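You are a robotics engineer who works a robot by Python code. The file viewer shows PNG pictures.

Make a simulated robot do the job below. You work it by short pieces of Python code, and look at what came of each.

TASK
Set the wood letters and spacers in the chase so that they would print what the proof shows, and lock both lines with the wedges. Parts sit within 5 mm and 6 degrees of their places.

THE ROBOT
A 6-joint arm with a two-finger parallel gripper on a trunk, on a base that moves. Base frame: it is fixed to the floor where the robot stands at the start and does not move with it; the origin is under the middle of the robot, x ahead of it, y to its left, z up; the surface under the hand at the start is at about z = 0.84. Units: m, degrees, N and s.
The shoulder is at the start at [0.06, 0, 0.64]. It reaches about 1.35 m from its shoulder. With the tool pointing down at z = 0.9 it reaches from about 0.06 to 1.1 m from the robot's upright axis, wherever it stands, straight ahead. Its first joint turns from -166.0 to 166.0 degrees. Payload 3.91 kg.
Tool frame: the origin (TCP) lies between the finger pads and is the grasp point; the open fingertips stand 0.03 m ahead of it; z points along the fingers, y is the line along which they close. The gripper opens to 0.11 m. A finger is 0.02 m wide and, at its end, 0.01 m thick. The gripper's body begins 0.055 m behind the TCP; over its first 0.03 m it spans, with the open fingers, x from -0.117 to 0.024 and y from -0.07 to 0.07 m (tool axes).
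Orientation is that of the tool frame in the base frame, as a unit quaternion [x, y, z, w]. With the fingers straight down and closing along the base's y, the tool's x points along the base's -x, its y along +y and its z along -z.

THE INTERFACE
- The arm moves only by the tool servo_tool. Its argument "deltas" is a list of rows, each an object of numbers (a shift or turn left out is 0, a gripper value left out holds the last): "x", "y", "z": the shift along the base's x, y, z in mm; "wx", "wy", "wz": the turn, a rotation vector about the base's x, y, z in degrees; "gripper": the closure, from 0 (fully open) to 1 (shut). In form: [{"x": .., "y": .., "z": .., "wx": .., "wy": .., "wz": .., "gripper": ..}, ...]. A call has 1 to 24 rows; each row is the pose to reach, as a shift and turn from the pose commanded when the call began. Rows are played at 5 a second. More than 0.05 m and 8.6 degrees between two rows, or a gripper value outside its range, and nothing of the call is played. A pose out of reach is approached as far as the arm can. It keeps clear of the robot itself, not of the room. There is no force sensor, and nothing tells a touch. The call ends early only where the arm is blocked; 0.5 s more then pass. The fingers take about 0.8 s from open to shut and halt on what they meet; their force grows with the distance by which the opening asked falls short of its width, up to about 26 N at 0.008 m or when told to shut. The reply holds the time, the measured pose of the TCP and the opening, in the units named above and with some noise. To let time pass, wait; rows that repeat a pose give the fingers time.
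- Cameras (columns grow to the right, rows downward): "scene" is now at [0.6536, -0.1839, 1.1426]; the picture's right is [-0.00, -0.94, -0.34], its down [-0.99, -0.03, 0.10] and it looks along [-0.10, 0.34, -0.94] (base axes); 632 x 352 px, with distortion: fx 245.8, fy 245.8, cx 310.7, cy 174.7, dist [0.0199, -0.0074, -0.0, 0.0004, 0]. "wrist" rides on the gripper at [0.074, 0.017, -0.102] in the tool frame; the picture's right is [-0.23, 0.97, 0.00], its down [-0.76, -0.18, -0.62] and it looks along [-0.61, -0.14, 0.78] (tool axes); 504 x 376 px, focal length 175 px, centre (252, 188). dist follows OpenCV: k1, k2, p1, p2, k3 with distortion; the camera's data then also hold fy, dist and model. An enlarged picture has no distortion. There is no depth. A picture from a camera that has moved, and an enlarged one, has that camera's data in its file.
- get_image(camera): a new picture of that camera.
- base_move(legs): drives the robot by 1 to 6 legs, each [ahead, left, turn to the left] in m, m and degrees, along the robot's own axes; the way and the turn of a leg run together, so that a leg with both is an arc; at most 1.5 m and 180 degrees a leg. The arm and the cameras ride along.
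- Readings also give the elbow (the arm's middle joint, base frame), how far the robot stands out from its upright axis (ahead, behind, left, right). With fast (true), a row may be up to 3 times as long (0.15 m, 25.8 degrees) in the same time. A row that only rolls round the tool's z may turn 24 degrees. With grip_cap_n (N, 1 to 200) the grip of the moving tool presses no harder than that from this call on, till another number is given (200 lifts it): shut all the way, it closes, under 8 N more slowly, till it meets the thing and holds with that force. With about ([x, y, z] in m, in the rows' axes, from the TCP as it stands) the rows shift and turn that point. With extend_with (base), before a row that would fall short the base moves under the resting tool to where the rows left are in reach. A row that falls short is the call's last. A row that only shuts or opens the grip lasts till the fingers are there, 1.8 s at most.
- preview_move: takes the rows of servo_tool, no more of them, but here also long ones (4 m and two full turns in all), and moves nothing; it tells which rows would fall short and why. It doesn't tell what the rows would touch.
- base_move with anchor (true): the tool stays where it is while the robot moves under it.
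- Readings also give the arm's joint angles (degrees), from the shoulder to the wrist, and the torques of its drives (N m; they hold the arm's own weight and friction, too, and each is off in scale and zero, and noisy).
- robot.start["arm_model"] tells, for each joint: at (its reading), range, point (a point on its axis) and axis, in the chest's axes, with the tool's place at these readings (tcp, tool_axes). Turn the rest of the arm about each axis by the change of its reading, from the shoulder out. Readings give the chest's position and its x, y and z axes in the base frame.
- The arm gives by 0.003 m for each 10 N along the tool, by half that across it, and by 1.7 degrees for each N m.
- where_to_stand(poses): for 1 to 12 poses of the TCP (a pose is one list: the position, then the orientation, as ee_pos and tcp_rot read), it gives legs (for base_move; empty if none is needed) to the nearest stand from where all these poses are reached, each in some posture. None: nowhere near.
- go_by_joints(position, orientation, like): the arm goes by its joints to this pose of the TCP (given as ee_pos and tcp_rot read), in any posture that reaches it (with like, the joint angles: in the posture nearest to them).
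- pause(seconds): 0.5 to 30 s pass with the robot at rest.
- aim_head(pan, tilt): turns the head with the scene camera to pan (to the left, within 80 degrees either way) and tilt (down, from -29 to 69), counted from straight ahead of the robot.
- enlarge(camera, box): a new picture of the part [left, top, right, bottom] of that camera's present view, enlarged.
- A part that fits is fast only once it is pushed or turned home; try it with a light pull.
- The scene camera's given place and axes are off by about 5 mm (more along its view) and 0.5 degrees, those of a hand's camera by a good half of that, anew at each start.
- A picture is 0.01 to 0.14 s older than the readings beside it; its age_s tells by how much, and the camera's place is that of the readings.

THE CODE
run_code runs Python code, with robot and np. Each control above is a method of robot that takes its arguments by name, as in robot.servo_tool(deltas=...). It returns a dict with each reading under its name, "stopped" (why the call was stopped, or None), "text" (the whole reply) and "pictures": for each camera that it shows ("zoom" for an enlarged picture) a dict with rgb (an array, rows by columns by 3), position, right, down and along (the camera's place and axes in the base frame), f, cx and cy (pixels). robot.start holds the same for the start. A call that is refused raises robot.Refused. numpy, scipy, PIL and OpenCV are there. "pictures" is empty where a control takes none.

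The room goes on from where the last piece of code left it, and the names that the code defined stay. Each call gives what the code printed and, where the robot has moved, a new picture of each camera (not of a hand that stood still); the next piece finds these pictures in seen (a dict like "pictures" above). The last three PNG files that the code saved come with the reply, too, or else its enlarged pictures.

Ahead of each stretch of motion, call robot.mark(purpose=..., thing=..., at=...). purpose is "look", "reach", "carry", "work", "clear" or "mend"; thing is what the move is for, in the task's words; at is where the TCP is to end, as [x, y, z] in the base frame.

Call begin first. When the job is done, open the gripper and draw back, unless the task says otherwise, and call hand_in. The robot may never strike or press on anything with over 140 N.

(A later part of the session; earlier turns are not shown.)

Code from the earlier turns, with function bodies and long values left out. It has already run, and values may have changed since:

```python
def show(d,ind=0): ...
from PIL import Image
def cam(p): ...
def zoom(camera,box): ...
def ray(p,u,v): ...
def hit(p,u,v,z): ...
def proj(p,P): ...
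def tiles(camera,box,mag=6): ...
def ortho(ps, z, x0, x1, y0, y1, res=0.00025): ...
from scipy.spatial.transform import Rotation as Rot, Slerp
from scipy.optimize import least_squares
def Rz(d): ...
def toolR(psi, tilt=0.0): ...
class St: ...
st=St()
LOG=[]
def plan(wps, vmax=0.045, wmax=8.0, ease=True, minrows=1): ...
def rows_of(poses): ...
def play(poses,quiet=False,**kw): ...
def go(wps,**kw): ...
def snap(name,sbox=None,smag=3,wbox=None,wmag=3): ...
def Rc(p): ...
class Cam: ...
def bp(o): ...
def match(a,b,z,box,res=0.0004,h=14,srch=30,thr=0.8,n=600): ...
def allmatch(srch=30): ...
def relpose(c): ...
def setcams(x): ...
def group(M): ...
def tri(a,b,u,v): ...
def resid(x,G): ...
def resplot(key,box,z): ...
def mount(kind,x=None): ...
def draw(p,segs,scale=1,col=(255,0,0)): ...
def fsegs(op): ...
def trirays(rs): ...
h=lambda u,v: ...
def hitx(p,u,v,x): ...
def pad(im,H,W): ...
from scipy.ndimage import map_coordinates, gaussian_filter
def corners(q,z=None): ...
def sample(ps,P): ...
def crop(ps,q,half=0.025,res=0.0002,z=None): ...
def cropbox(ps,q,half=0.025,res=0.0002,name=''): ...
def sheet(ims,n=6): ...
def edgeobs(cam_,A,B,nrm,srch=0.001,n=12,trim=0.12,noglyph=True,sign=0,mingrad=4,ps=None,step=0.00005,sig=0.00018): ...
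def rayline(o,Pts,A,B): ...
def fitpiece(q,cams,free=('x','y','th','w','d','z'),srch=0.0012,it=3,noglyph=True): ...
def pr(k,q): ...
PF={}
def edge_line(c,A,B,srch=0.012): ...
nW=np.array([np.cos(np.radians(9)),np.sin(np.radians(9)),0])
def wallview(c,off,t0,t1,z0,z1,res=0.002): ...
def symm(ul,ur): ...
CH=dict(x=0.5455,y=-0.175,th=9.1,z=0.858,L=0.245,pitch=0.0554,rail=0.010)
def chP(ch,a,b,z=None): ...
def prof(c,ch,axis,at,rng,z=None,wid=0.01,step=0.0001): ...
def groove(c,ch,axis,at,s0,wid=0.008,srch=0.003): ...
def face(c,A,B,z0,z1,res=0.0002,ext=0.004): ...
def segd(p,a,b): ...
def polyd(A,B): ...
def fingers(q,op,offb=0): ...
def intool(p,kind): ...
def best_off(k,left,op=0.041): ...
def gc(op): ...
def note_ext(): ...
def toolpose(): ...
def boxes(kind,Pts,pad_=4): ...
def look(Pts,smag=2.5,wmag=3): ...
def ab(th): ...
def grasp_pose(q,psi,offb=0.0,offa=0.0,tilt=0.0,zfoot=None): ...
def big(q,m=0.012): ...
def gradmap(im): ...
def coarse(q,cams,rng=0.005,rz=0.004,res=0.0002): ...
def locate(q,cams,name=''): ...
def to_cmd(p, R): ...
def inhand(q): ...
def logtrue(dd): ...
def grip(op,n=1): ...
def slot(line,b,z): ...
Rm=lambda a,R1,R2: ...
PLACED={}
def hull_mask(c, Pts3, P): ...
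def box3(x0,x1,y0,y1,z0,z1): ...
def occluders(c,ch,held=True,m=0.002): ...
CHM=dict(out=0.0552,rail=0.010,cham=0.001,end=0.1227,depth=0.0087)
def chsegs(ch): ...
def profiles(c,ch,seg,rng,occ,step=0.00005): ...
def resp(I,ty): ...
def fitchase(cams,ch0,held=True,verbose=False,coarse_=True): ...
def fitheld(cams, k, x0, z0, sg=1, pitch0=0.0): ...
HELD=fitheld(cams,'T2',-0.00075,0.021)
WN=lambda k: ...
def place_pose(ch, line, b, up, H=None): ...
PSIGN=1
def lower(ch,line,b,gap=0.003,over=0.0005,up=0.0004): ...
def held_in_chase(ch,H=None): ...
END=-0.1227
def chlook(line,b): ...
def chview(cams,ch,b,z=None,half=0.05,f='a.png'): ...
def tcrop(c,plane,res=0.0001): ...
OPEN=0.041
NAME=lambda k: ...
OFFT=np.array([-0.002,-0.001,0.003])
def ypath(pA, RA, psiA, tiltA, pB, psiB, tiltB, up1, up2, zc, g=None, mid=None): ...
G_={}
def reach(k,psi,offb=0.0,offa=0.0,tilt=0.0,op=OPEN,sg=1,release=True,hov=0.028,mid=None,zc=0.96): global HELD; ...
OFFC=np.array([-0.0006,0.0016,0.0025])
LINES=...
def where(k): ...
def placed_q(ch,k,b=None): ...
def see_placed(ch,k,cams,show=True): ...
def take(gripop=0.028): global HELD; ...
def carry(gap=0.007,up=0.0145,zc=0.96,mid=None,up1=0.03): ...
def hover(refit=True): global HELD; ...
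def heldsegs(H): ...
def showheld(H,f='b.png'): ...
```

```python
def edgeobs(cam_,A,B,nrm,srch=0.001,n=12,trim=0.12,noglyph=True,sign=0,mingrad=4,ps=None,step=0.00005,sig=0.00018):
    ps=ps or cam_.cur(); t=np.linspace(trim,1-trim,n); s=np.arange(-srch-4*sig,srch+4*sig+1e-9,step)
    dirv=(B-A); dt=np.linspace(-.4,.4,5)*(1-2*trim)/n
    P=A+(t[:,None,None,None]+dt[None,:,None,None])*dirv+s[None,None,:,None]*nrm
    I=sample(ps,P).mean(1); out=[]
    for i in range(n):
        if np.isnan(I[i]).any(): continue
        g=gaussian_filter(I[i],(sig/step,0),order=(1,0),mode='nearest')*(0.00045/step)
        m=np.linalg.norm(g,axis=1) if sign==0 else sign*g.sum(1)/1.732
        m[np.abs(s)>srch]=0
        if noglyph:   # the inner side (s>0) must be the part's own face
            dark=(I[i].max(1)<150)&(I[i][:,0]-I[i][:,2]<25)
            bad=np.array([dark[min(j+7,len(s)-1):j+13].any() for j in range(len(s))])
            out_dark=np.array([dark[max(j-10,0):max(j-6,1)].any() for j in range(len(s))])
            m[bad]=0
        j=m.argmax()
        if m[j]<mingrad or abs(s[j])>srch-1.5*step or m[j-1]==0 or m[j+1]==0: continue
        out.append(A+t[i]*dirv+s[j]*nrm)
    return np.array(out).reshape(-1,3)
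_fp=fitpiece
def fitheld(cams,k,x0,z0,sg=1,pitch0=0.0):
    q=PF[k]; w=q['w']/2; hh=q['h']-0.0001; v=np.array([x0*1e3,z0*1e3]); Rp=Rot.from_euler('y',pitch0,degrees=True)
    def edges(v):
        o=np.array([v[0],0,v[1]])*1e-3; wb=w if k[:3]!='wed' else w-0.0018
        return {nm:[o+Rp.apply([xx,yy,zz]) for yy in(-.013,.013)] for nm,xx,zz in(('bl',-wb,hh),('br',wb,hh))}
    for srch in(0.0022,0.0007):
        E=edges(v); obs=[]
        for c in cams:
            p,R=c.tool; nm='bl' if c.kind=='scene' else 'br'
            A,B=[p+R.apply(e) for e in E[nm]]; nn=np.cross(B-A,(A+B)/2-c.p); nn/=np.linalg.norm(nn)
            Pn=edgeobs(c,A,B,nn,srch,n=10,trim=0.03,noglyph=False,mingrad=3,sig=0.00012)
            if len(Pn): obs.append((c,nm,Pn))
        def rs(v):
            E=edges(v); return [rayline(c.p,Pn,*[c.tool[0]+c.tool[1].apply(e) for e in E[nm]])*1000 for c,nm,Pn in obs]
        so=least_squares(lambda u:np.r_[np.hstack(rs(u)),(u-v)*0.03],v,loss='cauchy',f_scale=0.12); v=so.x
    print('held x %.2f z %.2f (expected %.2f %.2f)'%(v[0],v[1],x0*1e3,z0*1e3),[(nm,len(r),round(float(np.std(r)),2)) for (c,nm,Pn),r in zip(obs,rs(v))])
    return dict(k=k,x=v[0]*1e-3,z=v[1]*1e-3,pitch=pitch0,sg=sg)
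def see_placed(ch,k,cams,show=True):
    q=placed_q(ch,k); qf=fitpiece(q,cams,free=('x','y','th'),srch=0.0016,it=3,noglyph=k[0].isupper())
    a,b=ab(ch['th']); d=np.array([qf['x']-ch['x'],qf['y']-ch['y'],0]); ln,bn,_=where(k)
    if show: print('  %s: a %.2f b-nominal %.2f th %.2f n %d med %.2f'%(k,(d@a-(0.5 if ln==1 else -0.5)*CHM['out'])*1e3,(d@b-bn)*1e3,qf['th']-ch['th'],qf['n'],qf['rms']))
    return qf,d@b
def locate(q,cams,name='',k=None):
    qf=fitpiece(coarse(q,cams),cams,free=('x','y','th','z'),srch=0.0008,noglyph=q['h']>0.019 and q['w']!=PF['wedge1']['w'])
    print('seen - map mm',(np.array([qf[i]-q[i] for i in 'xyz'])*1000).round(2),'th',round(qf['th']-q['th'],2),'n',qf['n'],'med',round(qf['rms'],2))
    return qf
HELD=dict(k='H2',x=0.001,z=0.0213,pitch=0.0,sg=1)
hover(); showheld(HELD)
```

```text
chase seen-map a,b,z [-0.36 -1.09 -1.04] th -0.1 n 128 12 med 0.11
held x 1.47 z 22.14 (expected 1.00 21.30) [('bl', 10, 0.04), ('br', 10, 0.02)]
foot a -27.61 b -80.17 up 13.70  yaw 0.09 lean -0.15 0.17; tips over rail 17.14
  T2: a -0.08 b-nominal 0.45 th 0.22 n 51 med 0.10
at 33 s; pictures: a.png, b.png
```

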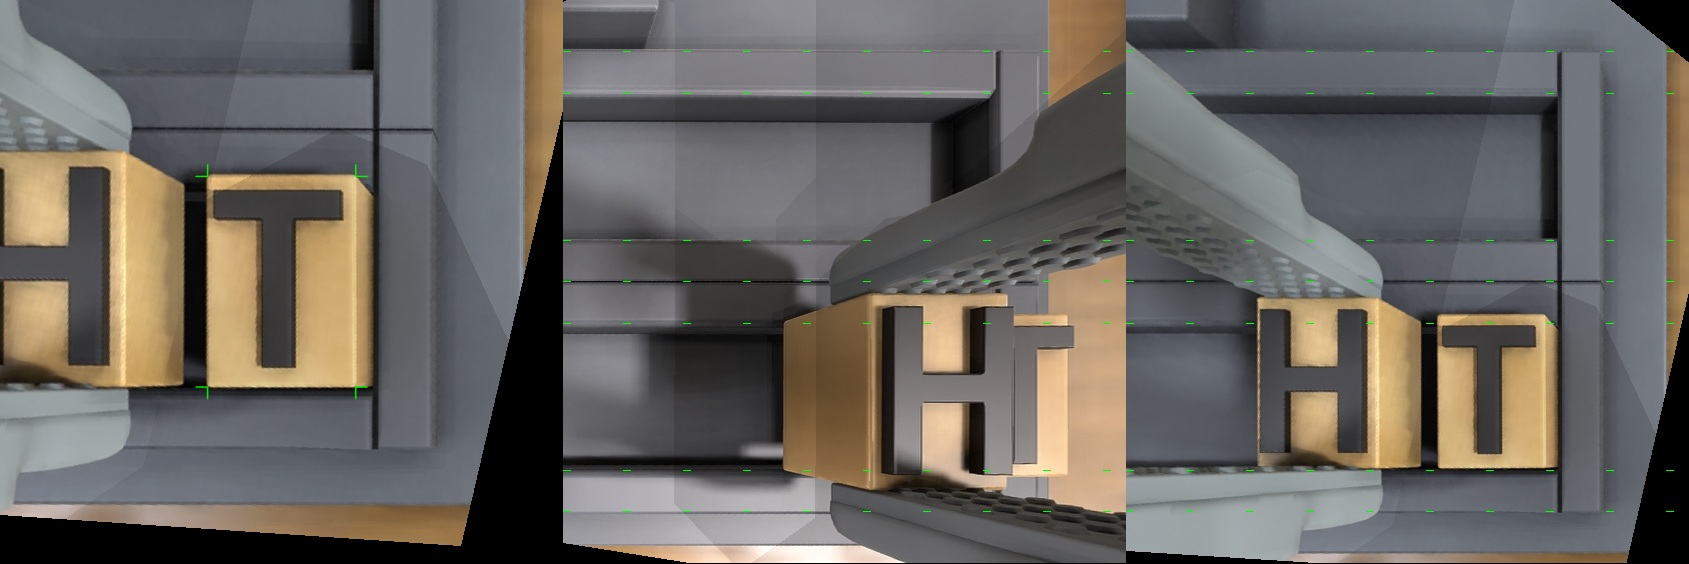

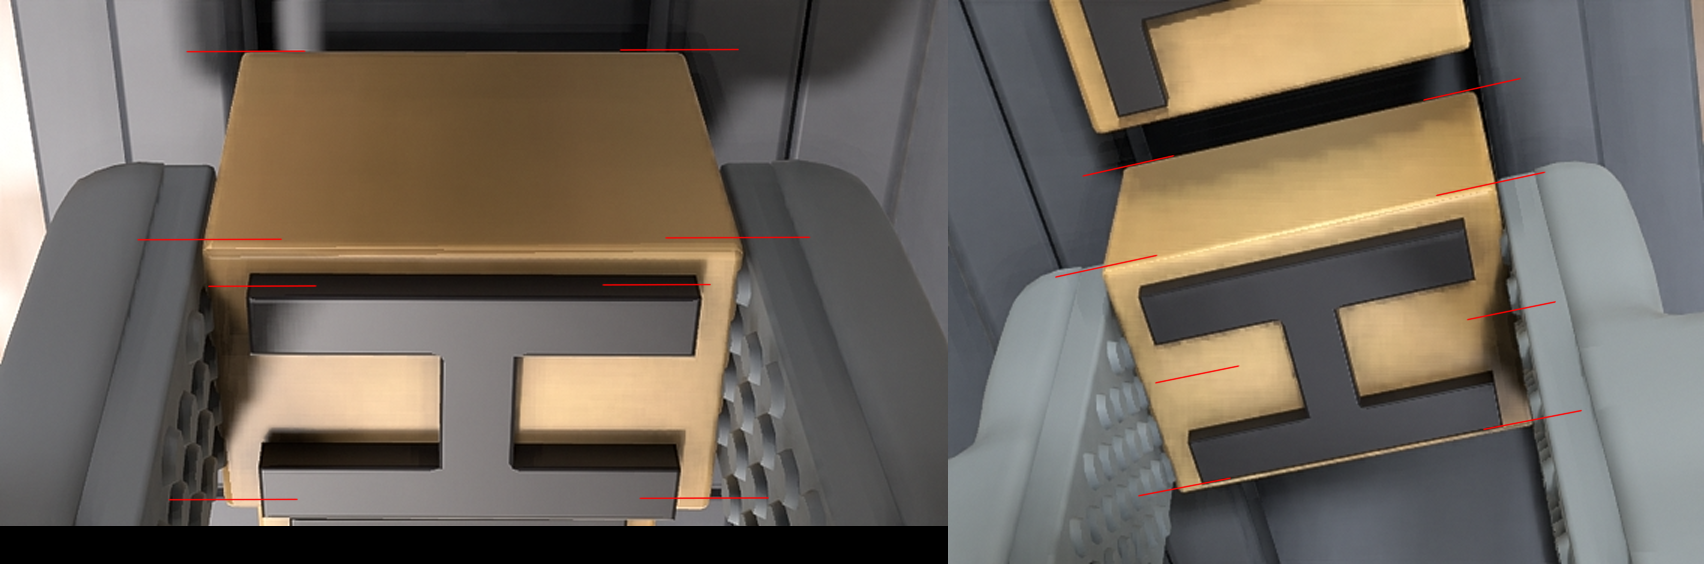

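```python
def put(over=0.0013,gap=0.003,b=None):
    k=HELD['k']; ln,bn,prev=where(k); b=G_['b'] if b is None else b
    lower(G_['ch'],ln,b,gap,over)
    Pts=[chP(CH,aa,bb) for aa in(-.06,.06) for bb in(max(bn-0.07,-.14),min(bn+0.075,.14))]
    cams=look(Pts,2.5,4); ch=fitchase(cams,G_['ch']); a_,b_,u_=held_in_chase(ch); print('  b - nominal %.2f'%((b_-bn)*1e3))
    if prev: see_placed(ch,prev,[cams[1] if HELD['sg']>0 else cams[0]])
    G_['put']=(a_,b_,u_); G_['ch2']=ch; G_['cams']=cams
    P=chP(ch,(0.5 if ln==1 else -0.5)*CHM['out'],bn); qq=dict(x=P[0],y=P[1],th=ch['th'],z=ch['z']+0.0116)
    Image.fromarray(np.hstack([crop(c.cur(),qq,0.045,0.00016) for c in cams])).save('b.png')
    ok=u_<0.0018 and abs(a_-(0.5 if ln==1 else -0.5)*CHM['out'])<0.0012
    if ok: PLACED[k]=(ln,b_ if abs(b_-bn)>0.002 else (b_+bn)/2)
    return ok
print(put())
```

```text
t 34.0 pos [0.5305, -0.266, 0.8895] err mm [-1.3  0.8  2.9] rot [0.28 0.51 0.07] open 0.0335 J [29.5, -3.8, 0.0, 113.2, 0.0, 70.6, -128.6] tq [1.87, -17.78, -1.92, -25.34, 0.13, -0.16, 0.04] stop None
chase seen-map a,b,z [-0.45 -0.32  1.29] th -0.0 n 127 12 med 0.14
foot a -27.74 b -86.65 up 0.51  yaw 0.09 lean -0.31 0.19; tips over rail 3.95
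  b - nominal 0.05
  T2: a 0.02 b-nominal 0.22 th 0.04 n 51 med 0.05
True
at 34 s; pictures: scene, wrist, b.png
```

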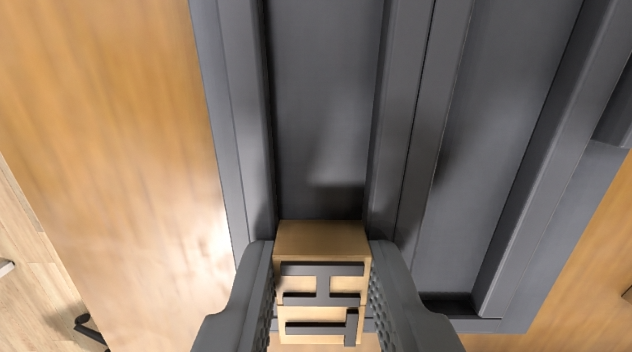

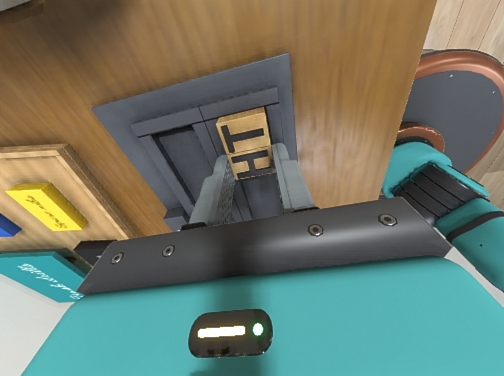

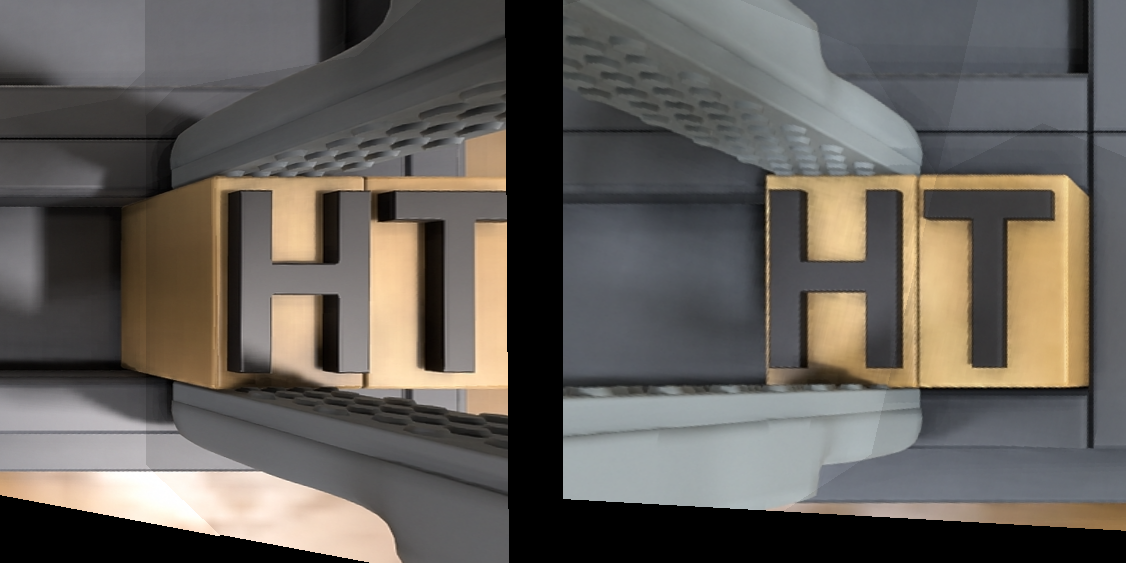

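```python
PF['I1']['th']-=180
reach('I1',PF['I1']['th']+90,offb=0.0043)
```

```text
t 34.6 pos [0.5307, -0.2674, 0.8895] err mm [-1.1 -0.6  2.9] rot [-0.06 -0.25  0.07] open 0.0412 J [29.5, -3.9, 0.0, 113.4, 0.0, 69.9, -128.7] tq [0.88, -18.46, -1.53, -25.06, 0.15, -0.05, 0.03] stop None
t 38.8 pos [0.6916, 0.2424, 0.9186] err mm [0.2 0.9 3.6] rot [-0.21 -0.15  0.15] open 0.0412 J [-21.0, 8.2, 0.0, 96.5, -0.2, 75.0, 1.0] tq [1.36, -30.66, -2.1, -26.19, 0.23, -0.14, 0.0] stop None
  extent ahead tool dir [-0.94 -0.34  0.  ] 119.2 mm
  extent left tool dir [-0.34  0.94 -0.  ] 71.0 mm
seen - map mm [1.03 1.96 0.61] th -0.1 n 93 med 0.07
  true-cmd [-0.88 -1.01  2.99] reading-true [1.03 1.96 0.61]
at 39 s; pictures: scene, wrist, a.png
```

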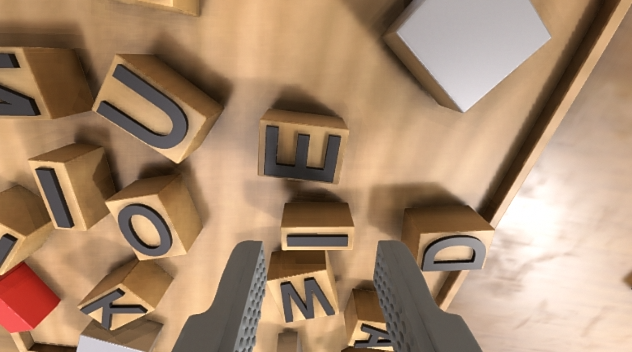

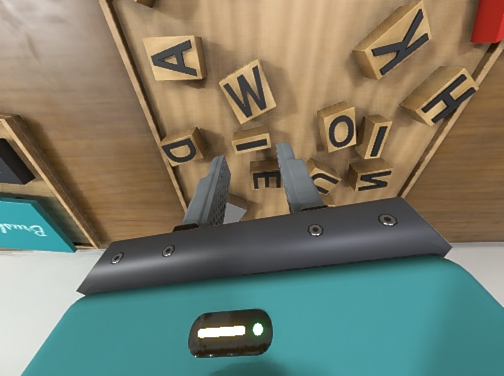

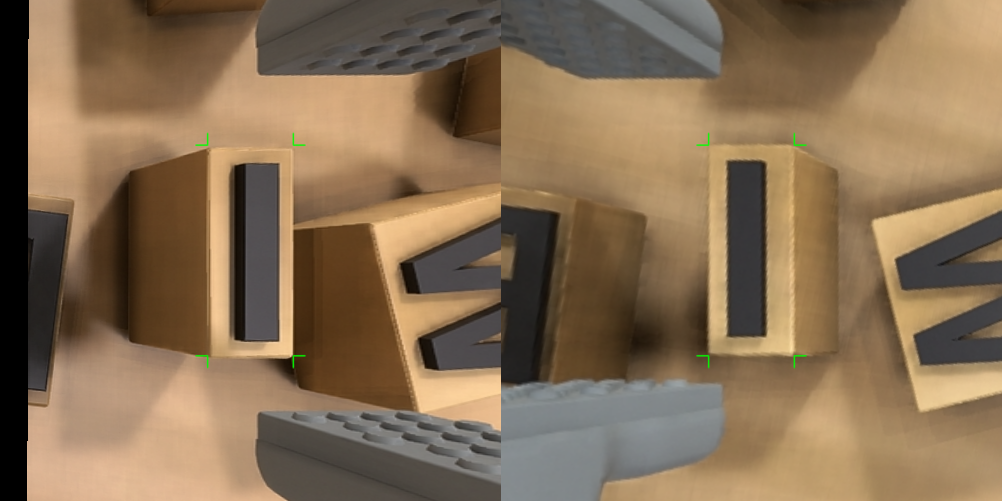

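```python
take(); carry(); showheld(HELD)
```

```text
t 40.5 pos [0.6897, 0.2432, 0.8894] err mm [-0.6  1.7  2.4] rot [ 0.13 -0.09 -0.06] open 0.0332 J [-21.0, 8.7, 0.0, 99.0, 0.3, 72.2, 1.3] tq [1.62, -30.44, -2.0, -26.09, 0.02, -0.23, -0.04] stop None
t 44.7 pos [0.5268, -0.2371, 0.9024] err mm [-0.4  0.5  2.5] rot [ 0.09 -0.07 -0.02] open 0.0332 J [26.9, -5.9, 0.0, 113.8, 0.1, 71.9, -125.9] tq [1.37, -16.72, -1.73, -25.22, 0.35, -0.09, 0.02] stop None
  extent ahead tool dir [ 0.16 -0.99  0.  ] 66.8 mm
  extent right tool dir [ 0.99  0.16 -0.  ] 100.8 mm
chase seen-map a,b,z [-0.4  -1.96 -0.54] th 0.07 n 132 12 med 0.1
held x 5.10 z 21.47 (expected 4.30 21.30) [('bl', 2, 0.2), ('br', 10, 0.02)]
foot a -27.19 b -60.60 up 14.87  yaw -0.09 lean 0.09 0.07; tips over rail 17.64
  H2: a 0.03 b-nominal 0.32 th -0.15 n 51 med 0.10
at 45 s; pictures: scene, wrist, a.png, b.png
```

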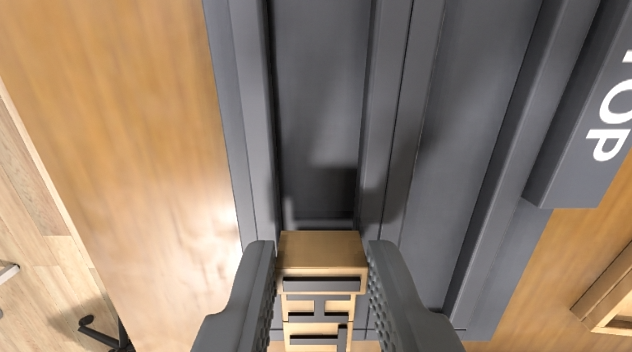

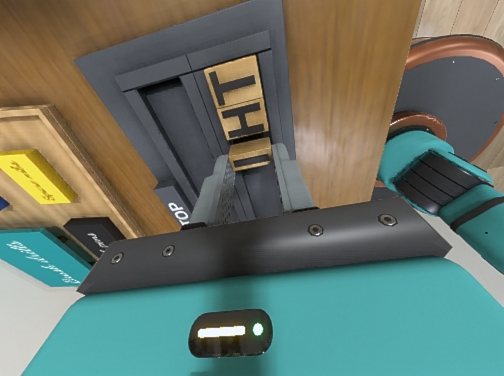

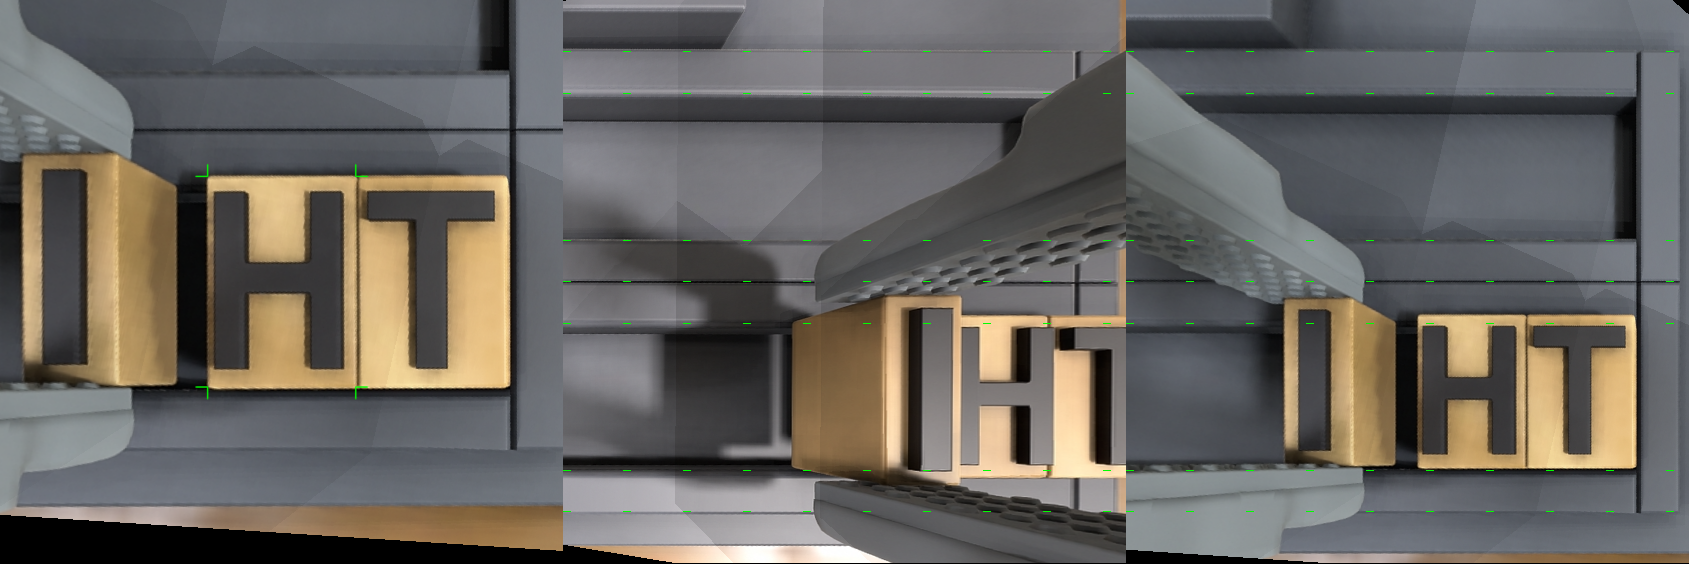

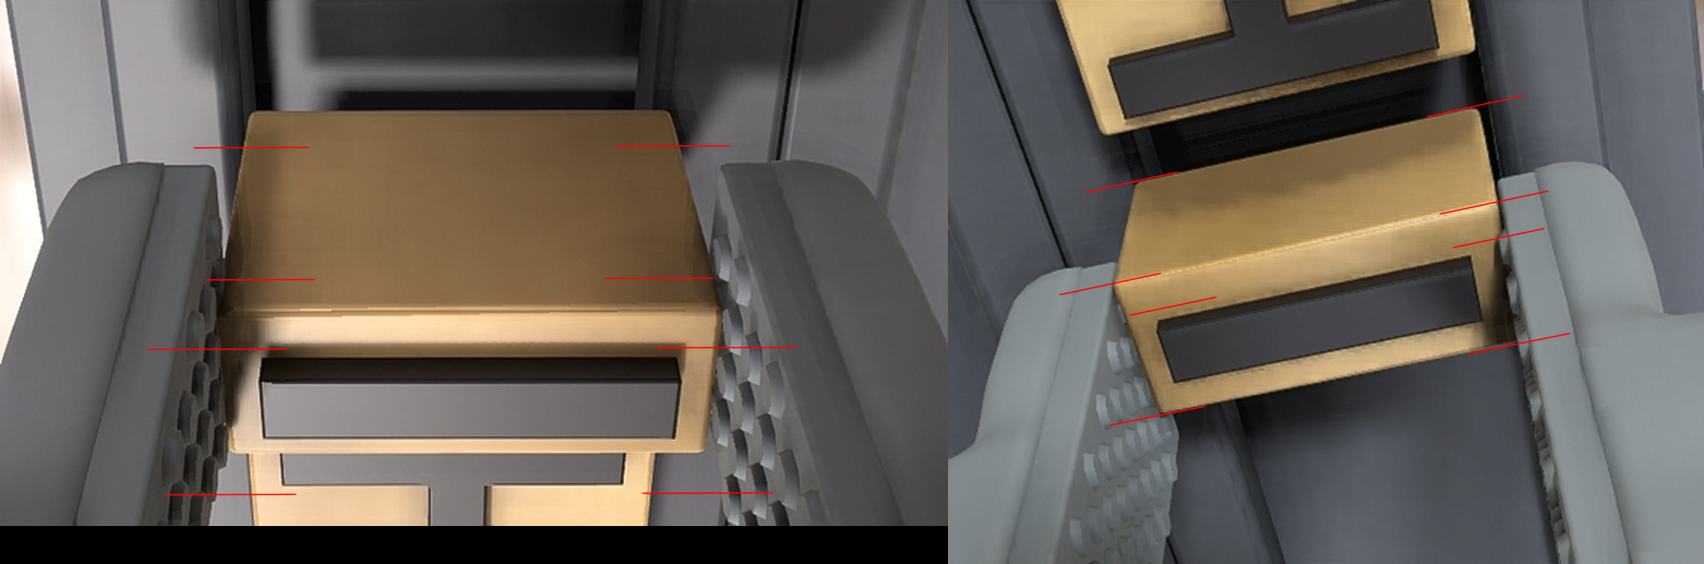

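```python
H3=fitheld(G_['cams'],'I1',0.004,0.024); showheld(H3)
for l in LOG[-4:]: print(l[0].round(4),l[2],l[4])
pr('qf',G_['qf'])
```

```text
held x 3.83 z 24.48 (expected 4.00 24.00) [('bl', 10, 0.03), ('br', 10, 0.02)]
[ 0.5318 -0.2668  0.8866] [0.5307, -0.2674, 0.8895] 0.0412
[0.6914 0.2415 0.915 ] [0.6916, 0.2424, 0.9186] 0.0412
[0.6903 0.2415 0.887 ] [0.6897, 0.2432, 0.8894] 0.0332
[ 0.5272 -0.2376  0.8999] [0.5268, -0.2371, 0.9024] 0.0332
qf       x 0.6864 y 0.2410 th  -70.21 w 13.70 d 33.70 z 0.8693 n 93 med 0.07
at 45 s; pictures: b.png
```

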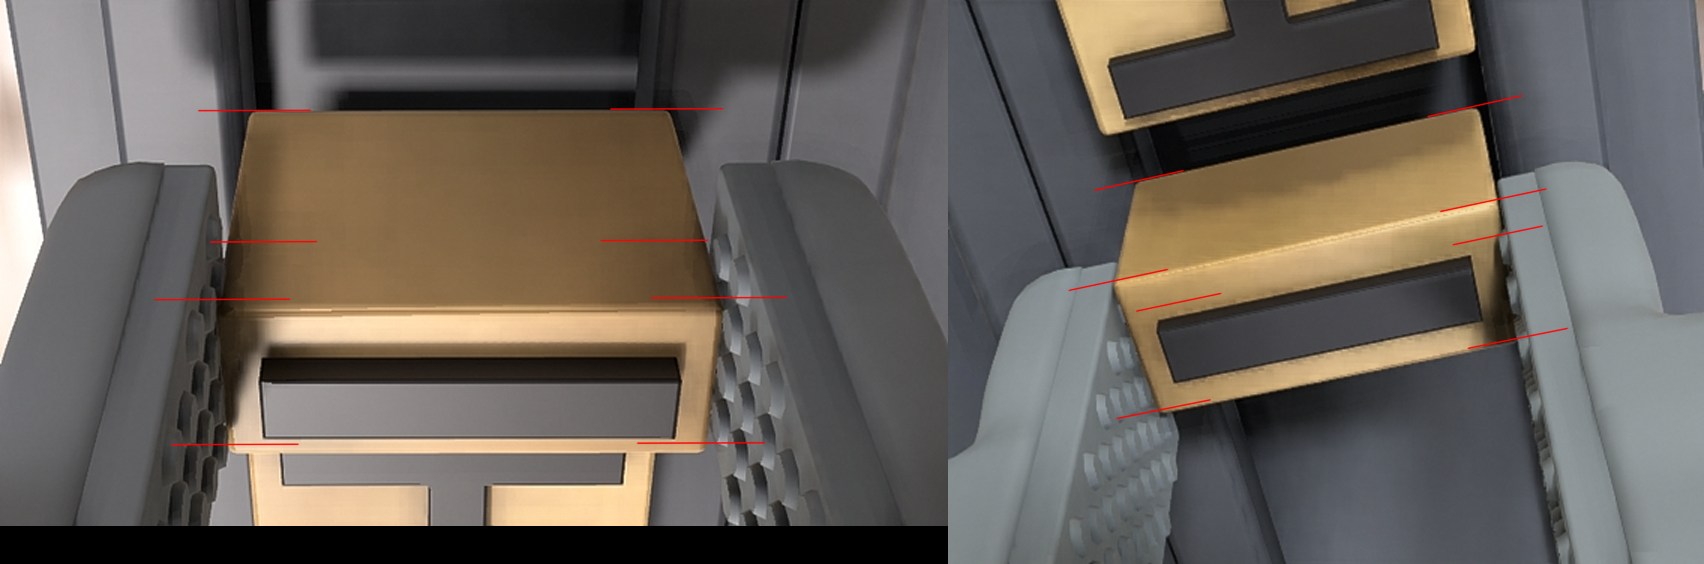

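```python
HELD=H3
def take(gripop=0.028):
    global HELD
    k=G_['k']; qf=G_['qf']; psi=G_['psi']+(qf['th']-PF[k]['th'])
    pg,Rg=grasp_pose(qf,psi,G_['offb'],G_['offa'],G_['tilt']); pc,Rc_=to_cmd(pg,Rg); st.psi=psi
    d=pc-st.p; poses=[(st.p+d*np.array(f),Rc_,st.g) for f in([.8,.8,.25],[1,1,.6],[1,1,.88],[1,1,1])]
    play(poses,quiet=True); grip(gripop)
    top=Rg.inv().apply(np.array([qf['x'],qf['y'],qf['z']+0.0])-pg)
    HELD=dict(k=k,x=top[0],z=top[2],pitch=-G_['tilt']*PSIGN,sg=G_['sg'])
    assert 0.031<st.last['opening']<0.0355, 'grip width'
print(put())
```

```text
t 46.1 pos [0.5274, -0.2452, 0.8912] err mm [-0.9  1.6  2.8] rot [ 0.17 -0.15 -0.1 ] open 0.0332 J [27.7, -5.1, 0.0, 114.3, 0.1, 70.8, -126.8] tq [2.0, -16.56, -1.87, -25.23, -0.1, -0.47, -0.02] stop None
chase seen-map a,b,z [-0.28  0.09  0.58] th 0.01 n 131 10 med 0.12
foot a -27.61 b -67.51 up 0.08  yaw -0.10 lean 0.09 0.07; tips over rail 5.86
  b - nominal 0.19
  H2: a -0.12 b-nominal 0.01 th 0.31 n 42 med 0.12
True
at 46 s; pictures: scene, wrist, b.png
```

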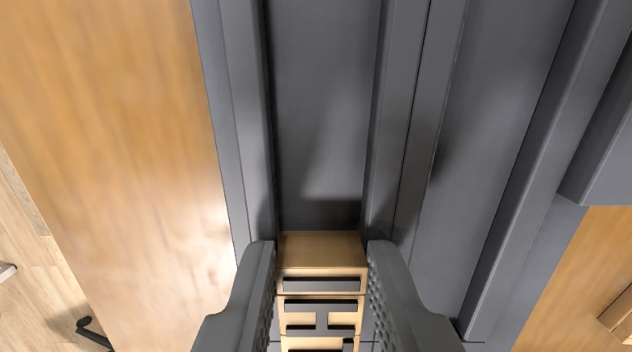

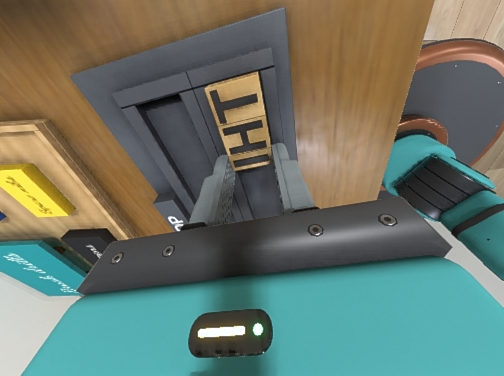

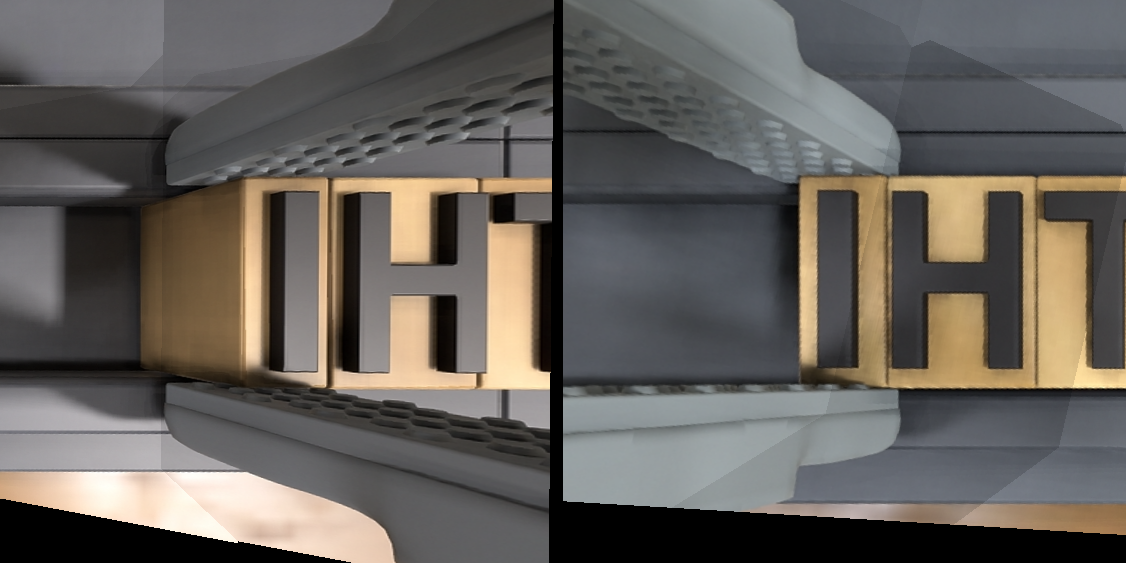

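```python
LINES={2:['T2','H2','I1','C','K','narrow2','D','O','W','N1','wedge2'],1:['wide1','T1','H1','I2','N2','narrow1','U','P','wide2','wedge1']}
HAND=np.vstack([box3(-.024,.024,-.056,.056,-.078,-.055),box3(.06,.099,0,.035,-.13,-.088),box3(-.117,-.05,-.045,.045,-.2,-.04),box3(-.03,.03,-.069,.069,-.2,-.085)])
nC=np.array([-0.1433,0.9897,0])*np.cos(np.radians(30.5))+np.array([0,0,1])*np.sin(np.radians(30.5)); pC=np.array([0.58,-0.38,0.838])
def clear(poses,show=True):
    dw=dc=dz=9
    for p,R,g in poses:
        op=(1-g)*0.11/2; P=p+R.apply(np.vstack([HAND,box3(-.01,.01,-op-.014,op+.014,-.055,.03)])); wr=p+R.apply([0,0,-.205])
        dw=min(dw,0.9205-(P@nW).max(),0.9205-wr@nW-0.072); dc=min(dc,((P-pC)@nC).min(),(wr-pC)@nC-0.072); dz=min(dz,P[:32,2].min())
    if show: print('  clearance wall %.1f card %.1f body z %.3f'%(dw*1e3,dc*1e3,dz))
    return dw,dc,dz
def go(wps,check=True,**kw):
    pk={k:kw.pop(k) for k in ['vmax','wmax','ease','minrows'] if k in kw}; poses=plan(wps,**pk)
    if check:
        dw,dc,dz=clear(poses); assert dw>0.003 and dc>0.005 and dz>0.878,'too near'
    return play(poses,**kw)
def where(k):
    for ln,L in LINES.items():
        if k in L:
            i=L.index(k); pv=[j for j in L[:i] if j in PLACED]
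            return ln,END+sum(WN(j) for j in L[:i])+WN(k)/2,(pv[-1] if pv else None)
def hover(refit=True):
    global HELD
    k=HELD['k']; ln,b,prev=where(k); a=(0.5 if ln==1 else -0.5)*CH['pitch']; p,R=toolpose()
    Pts=[chP(CH,aa,bb) for aa in(-.06,.06) for bb in(max(b-0.08,-.14),min(b+0.08,.14))]+list(p+R.apply(box3(-.026,.026,-.02,.02,.018,.042)))
    cams=look(Pts,2.5,4); ch=fitchase(cams,CH); G_['cams']=cams
    if refit: HELD=fitheld(cams,k,HELD['x'],HELD['z'],HELD['sg'],HELD['pitch'])
    held_in_chase(ch); G_['ch']=ch; G_['b']=b; ims=[]
    rc=[cams[1] if HELD['sg']>0 else cams[0]]
    if prev:
        qf,bp_=see_placed(ch,prev,rc); G_['b']=bp_+b-where(prev)[1]; G_['bprev']=bp_
        ims.append(cropbox(rc[0].cur(),qf,0.045,0.00016))
    P=chP(ch,0,b); qq=dict(x=P[0],y=P[1],th=ch['th'],z=ch['z'])
    for c in cams:
        im=crop(c.cur(),qq,0.0675,0.00024)
        for aa in(0,.0552,-.0552,.0452,-.0452,.01,-.01):
            v=int(round((0.0675-aa)/0.00024))
            for u in range(0,562,60): im[v,u:u+8]=(0,255,0)
        ims.append(im)
    Image.fromarray(np.hstack([pad(i,564,i.shape[1]) for i in ims])).save('a.png')
OFFT=np.array([-0.0013,-0.001,0.003])
for s_,al,ob in[(0.024,15,0.002),(0.028,15,0.002)]:
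    pg,Rg=grasp_pose(PF['C'],PF['C']['th']-270,ob,s_,al); clear([(pg,Rg,gc(0.041+2*s_))])
reach('narrow2',PF['narrow2']['th']+90,offb=0.0043)
```

```text
clearance wall 7.4 card 541.5 body z 0.899
  clearance wall 10.3 card 543.8 body z 0.899
t 46.7 pos [0.5277, -0.2463, 0.8892] err mm [-0.6  0.5  0.8] rot [ 0.25 -0.06 -0.27] open 0.0412 J [27.8, -5.1, 0.0, 114.3, 0.2, 70.7, -126.9] tq [1.0, -17.29, -1.63, -25.05, 0.14, -0.06, 0.07] stop None
  clearance wall 16.1 card 111.6 body z 0.942
t 51.5 pos [0.7747, 0.4173, 0.9176] err mm [-2.1  0.4  2.4] rot [ 0.04  0.11 -0.18] open 0.0412 J [-30.3, 23.1, 0.0, 75.9, 0.1, 80.8, -110.3] tq [1.28, -44.76, -1.93, -25.67, 0.4, -0.06, 0.02] stop None
  extent ahead tool dir [ 0.77 -0.64 -0.  ] 70.8 mm
  extent left tool dir [-0.64 -0.77  0.  ] 98.2 mm
seen - map mm [ 1.19  2.5  -0.68] th -0.75 n 99 med 0.08
  true-cmd [-3.27 -2.14  3.08] reading-true [ 1.19  2.5  -0.68]
at 52 s; pictures: scene, wrist, a.png
```

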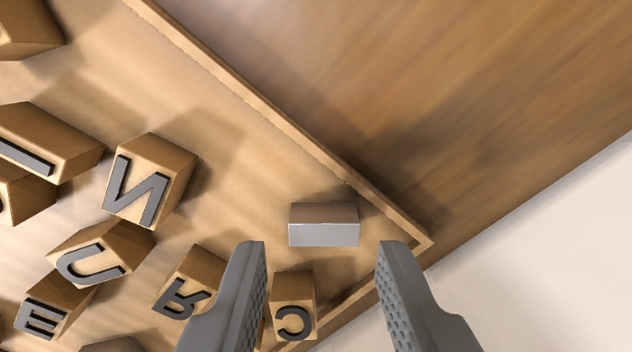

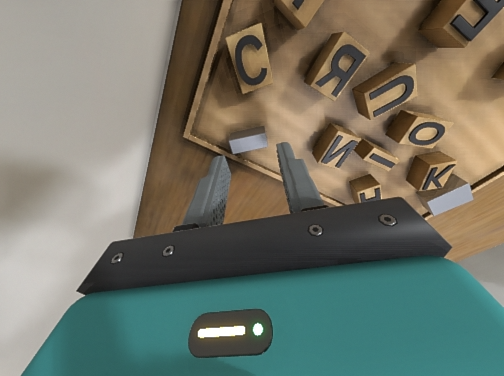

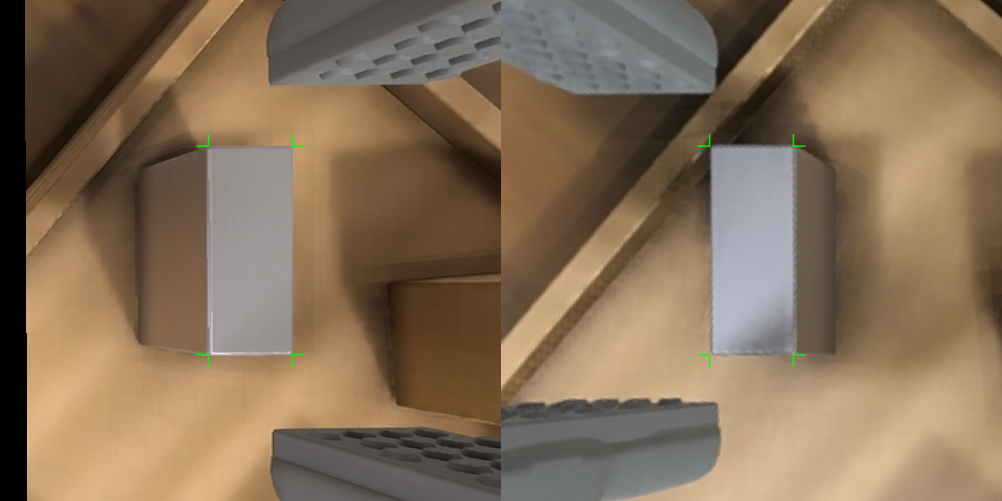

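```python
qf=G_['qf']; cams=look(big(qf,0.04),2.5,3); a,b=ab(qf['th']); P=np.array([qf['x'],qf['y'],0])+a*0.012+b*0.02
ims=[]
for z in (0.853,0.856,0.859):
    A,B=[crop(c.cur(),dict(x=P[0],y=P[1],th=qf['th'],z=z),0.035,0.00015) for c in cams]; ims.append(np.stack([A[...,1],B[...,1],B[...,1]],2))
Image.fromarray(np.hstack(ims)).save('a.png'); print(qf['z'])
```

```text
0.8662175838410301
at 52 s; pictures: a.png
```

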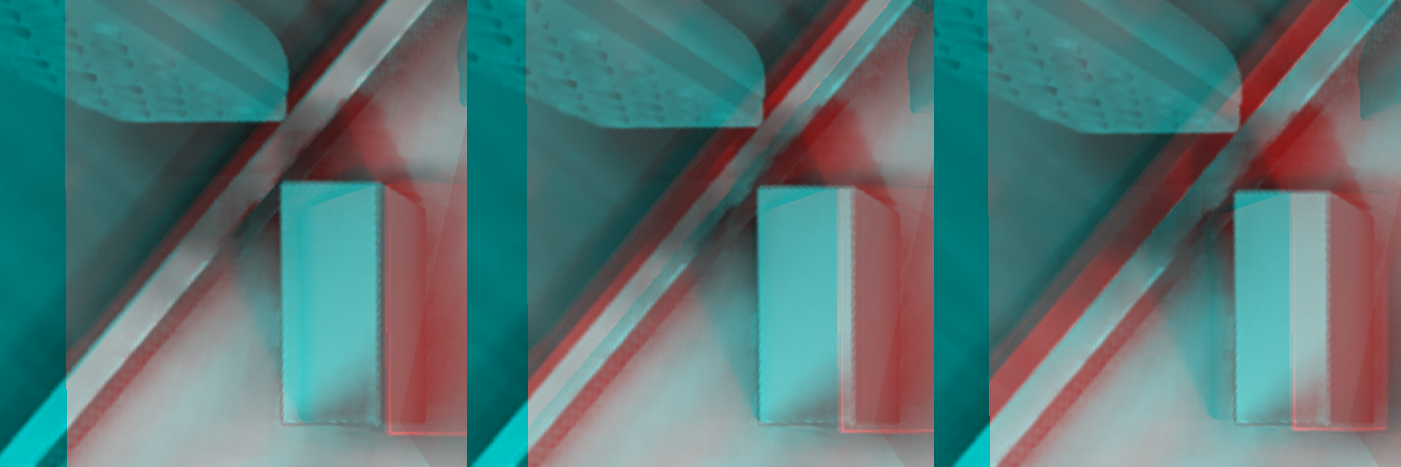

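```python
take(); carry(gap=0.006); showheld(HELD)
```

```text
t 53.9 pos [0.7764, 0.4189, 0.8896] err mm [-2.4  0.8  2.5] rot [ 0.01  0.36 -0.24] open 0.0333 J [-30.3, 23.7, 0.0, 77.9, 0.0, 78.3, -109.7] tq [1.36, -45.12, -1.9, -26.39, 0.4, 0.04, 0.0] stop None
  clearance wall 14.3 card 170.9 body z 0.940
t 58.6 pos [0.5174, -0.1759, 0.904] err mm [-0.1  1.4  4.1] rot [-0.26  0.22 -0.02] open 0.0333 J [21.0, -9.0, 0.0, 116.8, -0.2, 72.2, -120.1] tq [0.98, -12.81, -1.71, -25.34, 0.18, -0.13, 0.01] stop None
  extent ahead tool dir [ 0.16 -0.99 -0.  ] 65.1 mm
chase seen-map a,b,z [-0.13  0.    0.87] th -0.05 n 162 0 med 0.06
held x 3.62 z 24.25 (expected 4.30 23.30) [('bl', 10, 0.06), ('br', 10, 0.06)]
foot a -27.24 b 0.55 up 14.29  yaw 0.03 lean -0.26 -0.22; tips over rail 17.83
  I1: a 0.10 b-nominal -0.43 th 0.08 n 51 med 0.10
at 59 s; pictures: scene, wrist, a.png, b.png
```

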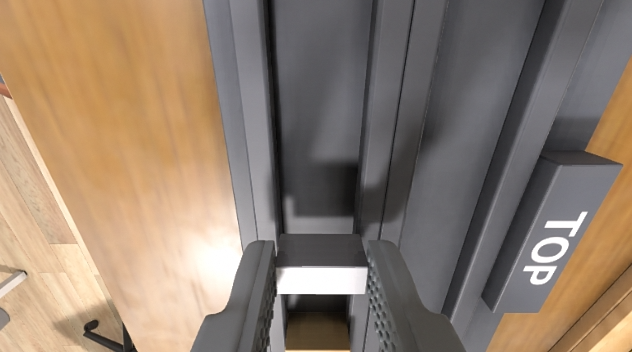

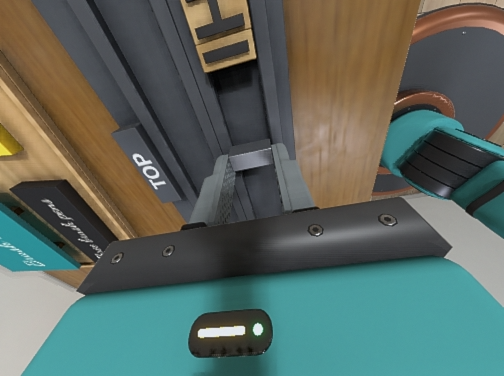

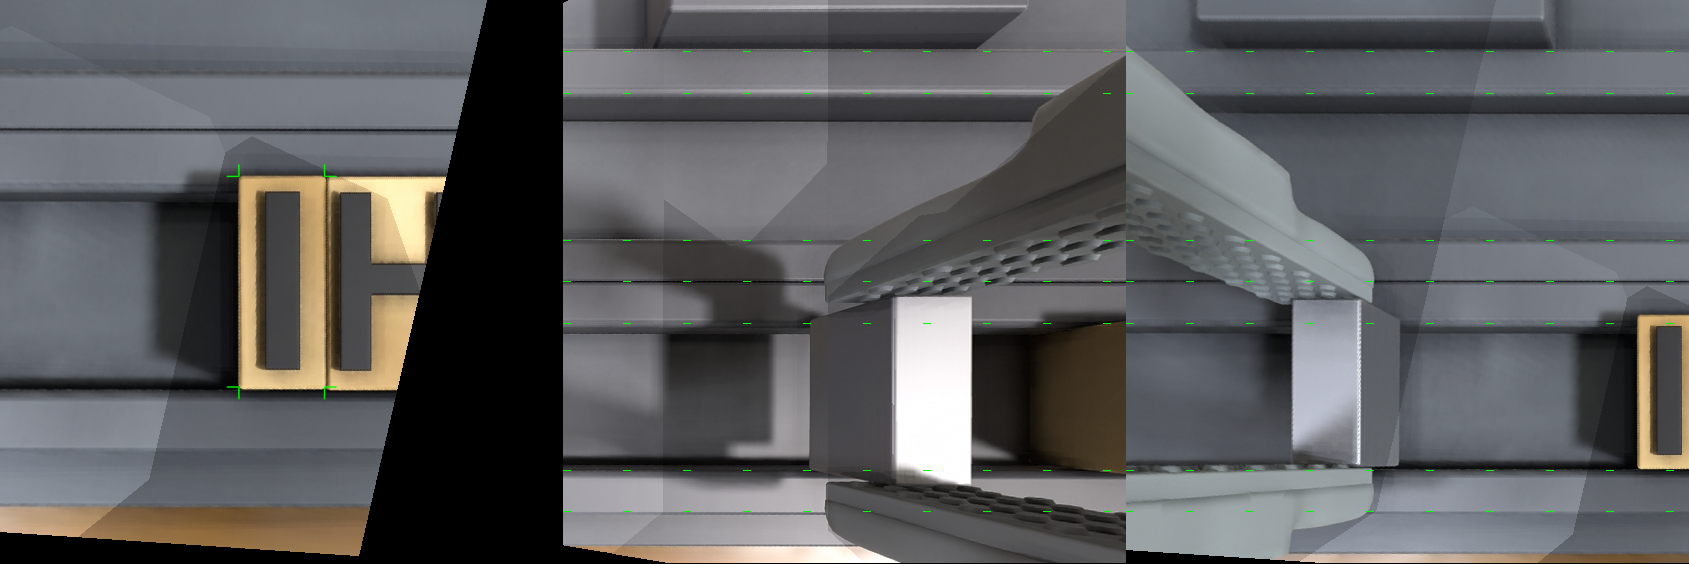

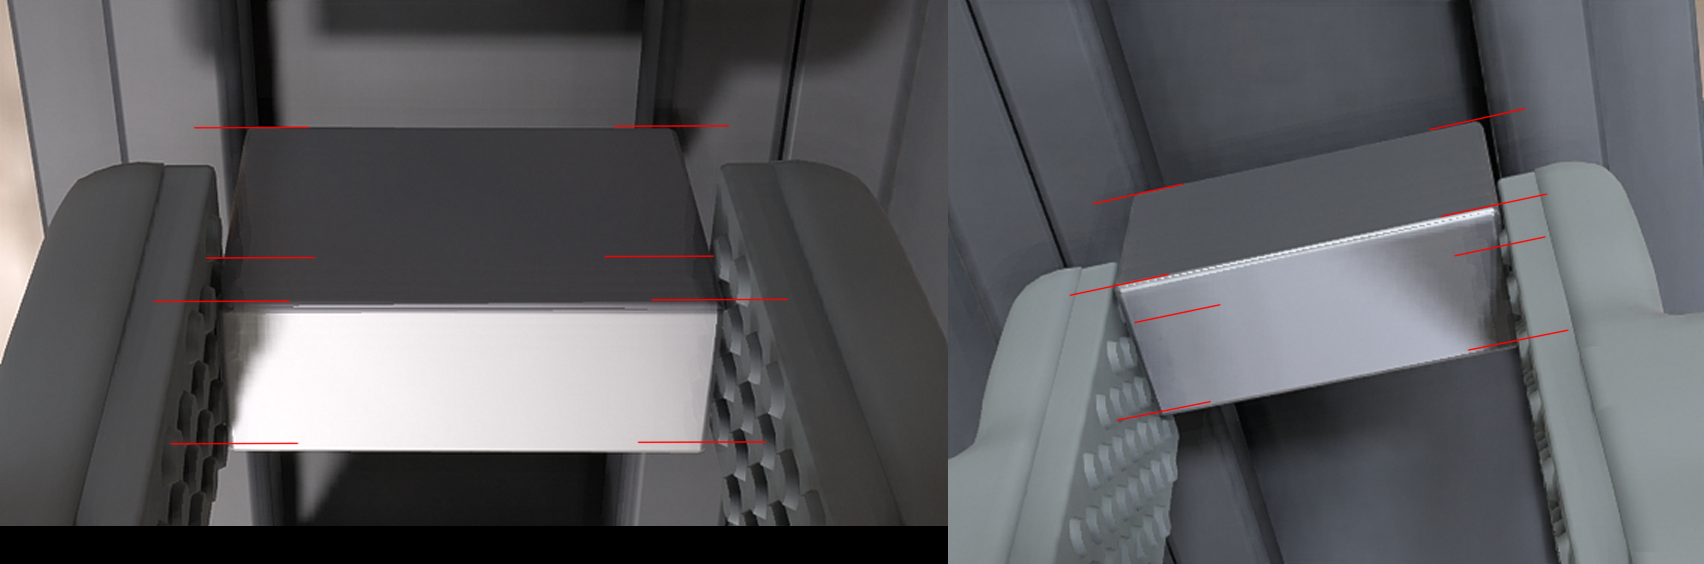

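```python
def lower(ch,line,b,gap=0.003,over=0.0005,up=0.0004):
    W=[to_cmd(*place_pose(ch,line,b+g,u)) for g,u in((gap,0.012),(gap,0.0075),(gap,up),(-over,up))]
    poses=[(W[0][0],W[0][1],st.g),(W[1][0],W[1][1],st.g),((W[1][0]+W[2][0])/2,W[1][1],st.g),(W[2][0],W[2][1],st.g)]
    n=int(np.ceil((gap+over)/0.006-1e-6))
    poses+=[(W[2][0]+(W[3][0]-W[2][0])*(i+1)/n,W[3][1],st.g) for i in range(n)]
    dw,dc,dz=clear(poses,False); assert dc>0.004 and dz>0.876,(dc,dz)
    return play(poses)
print(put(over=0,gap=0,b=G_['b']+0.0062),PLACED)
```

```text
t 59.7 pos [0.5158, -0.1792, 0.8882] err mm [-1.3 -1.1  2.2] rot [0.15 0.17 0.02] open 0.0333 J [21.5, -8.8, 0.0, 118.1, 0.5, 70.6, -120.8] tq [1.37, -12.94, -2.14, -25.7, 0.38, -0.12, 0.03] stop None
chase seen-map a,b,z [-1.03  0.   -2.05] th 0.02 n 146 0 med 0.14
foot a -28.03 b -1.99 up 0.50  yaw 0.01 lean 0.11 0.40; tips over rail 4.08
  b - nominal 3.71
  I1: a -0.07 b-nominal 0.82 th -0.25 n 28 med 0.09
True {'T2': (2, -0.11), 'H2': (2, -0.08667350633397247), 'I1': (2, -0.06760339765125253), 'narrow2': (2, -0.0019907245235460066)}
at 60 s; pictures: scene, wrist, b.png
```

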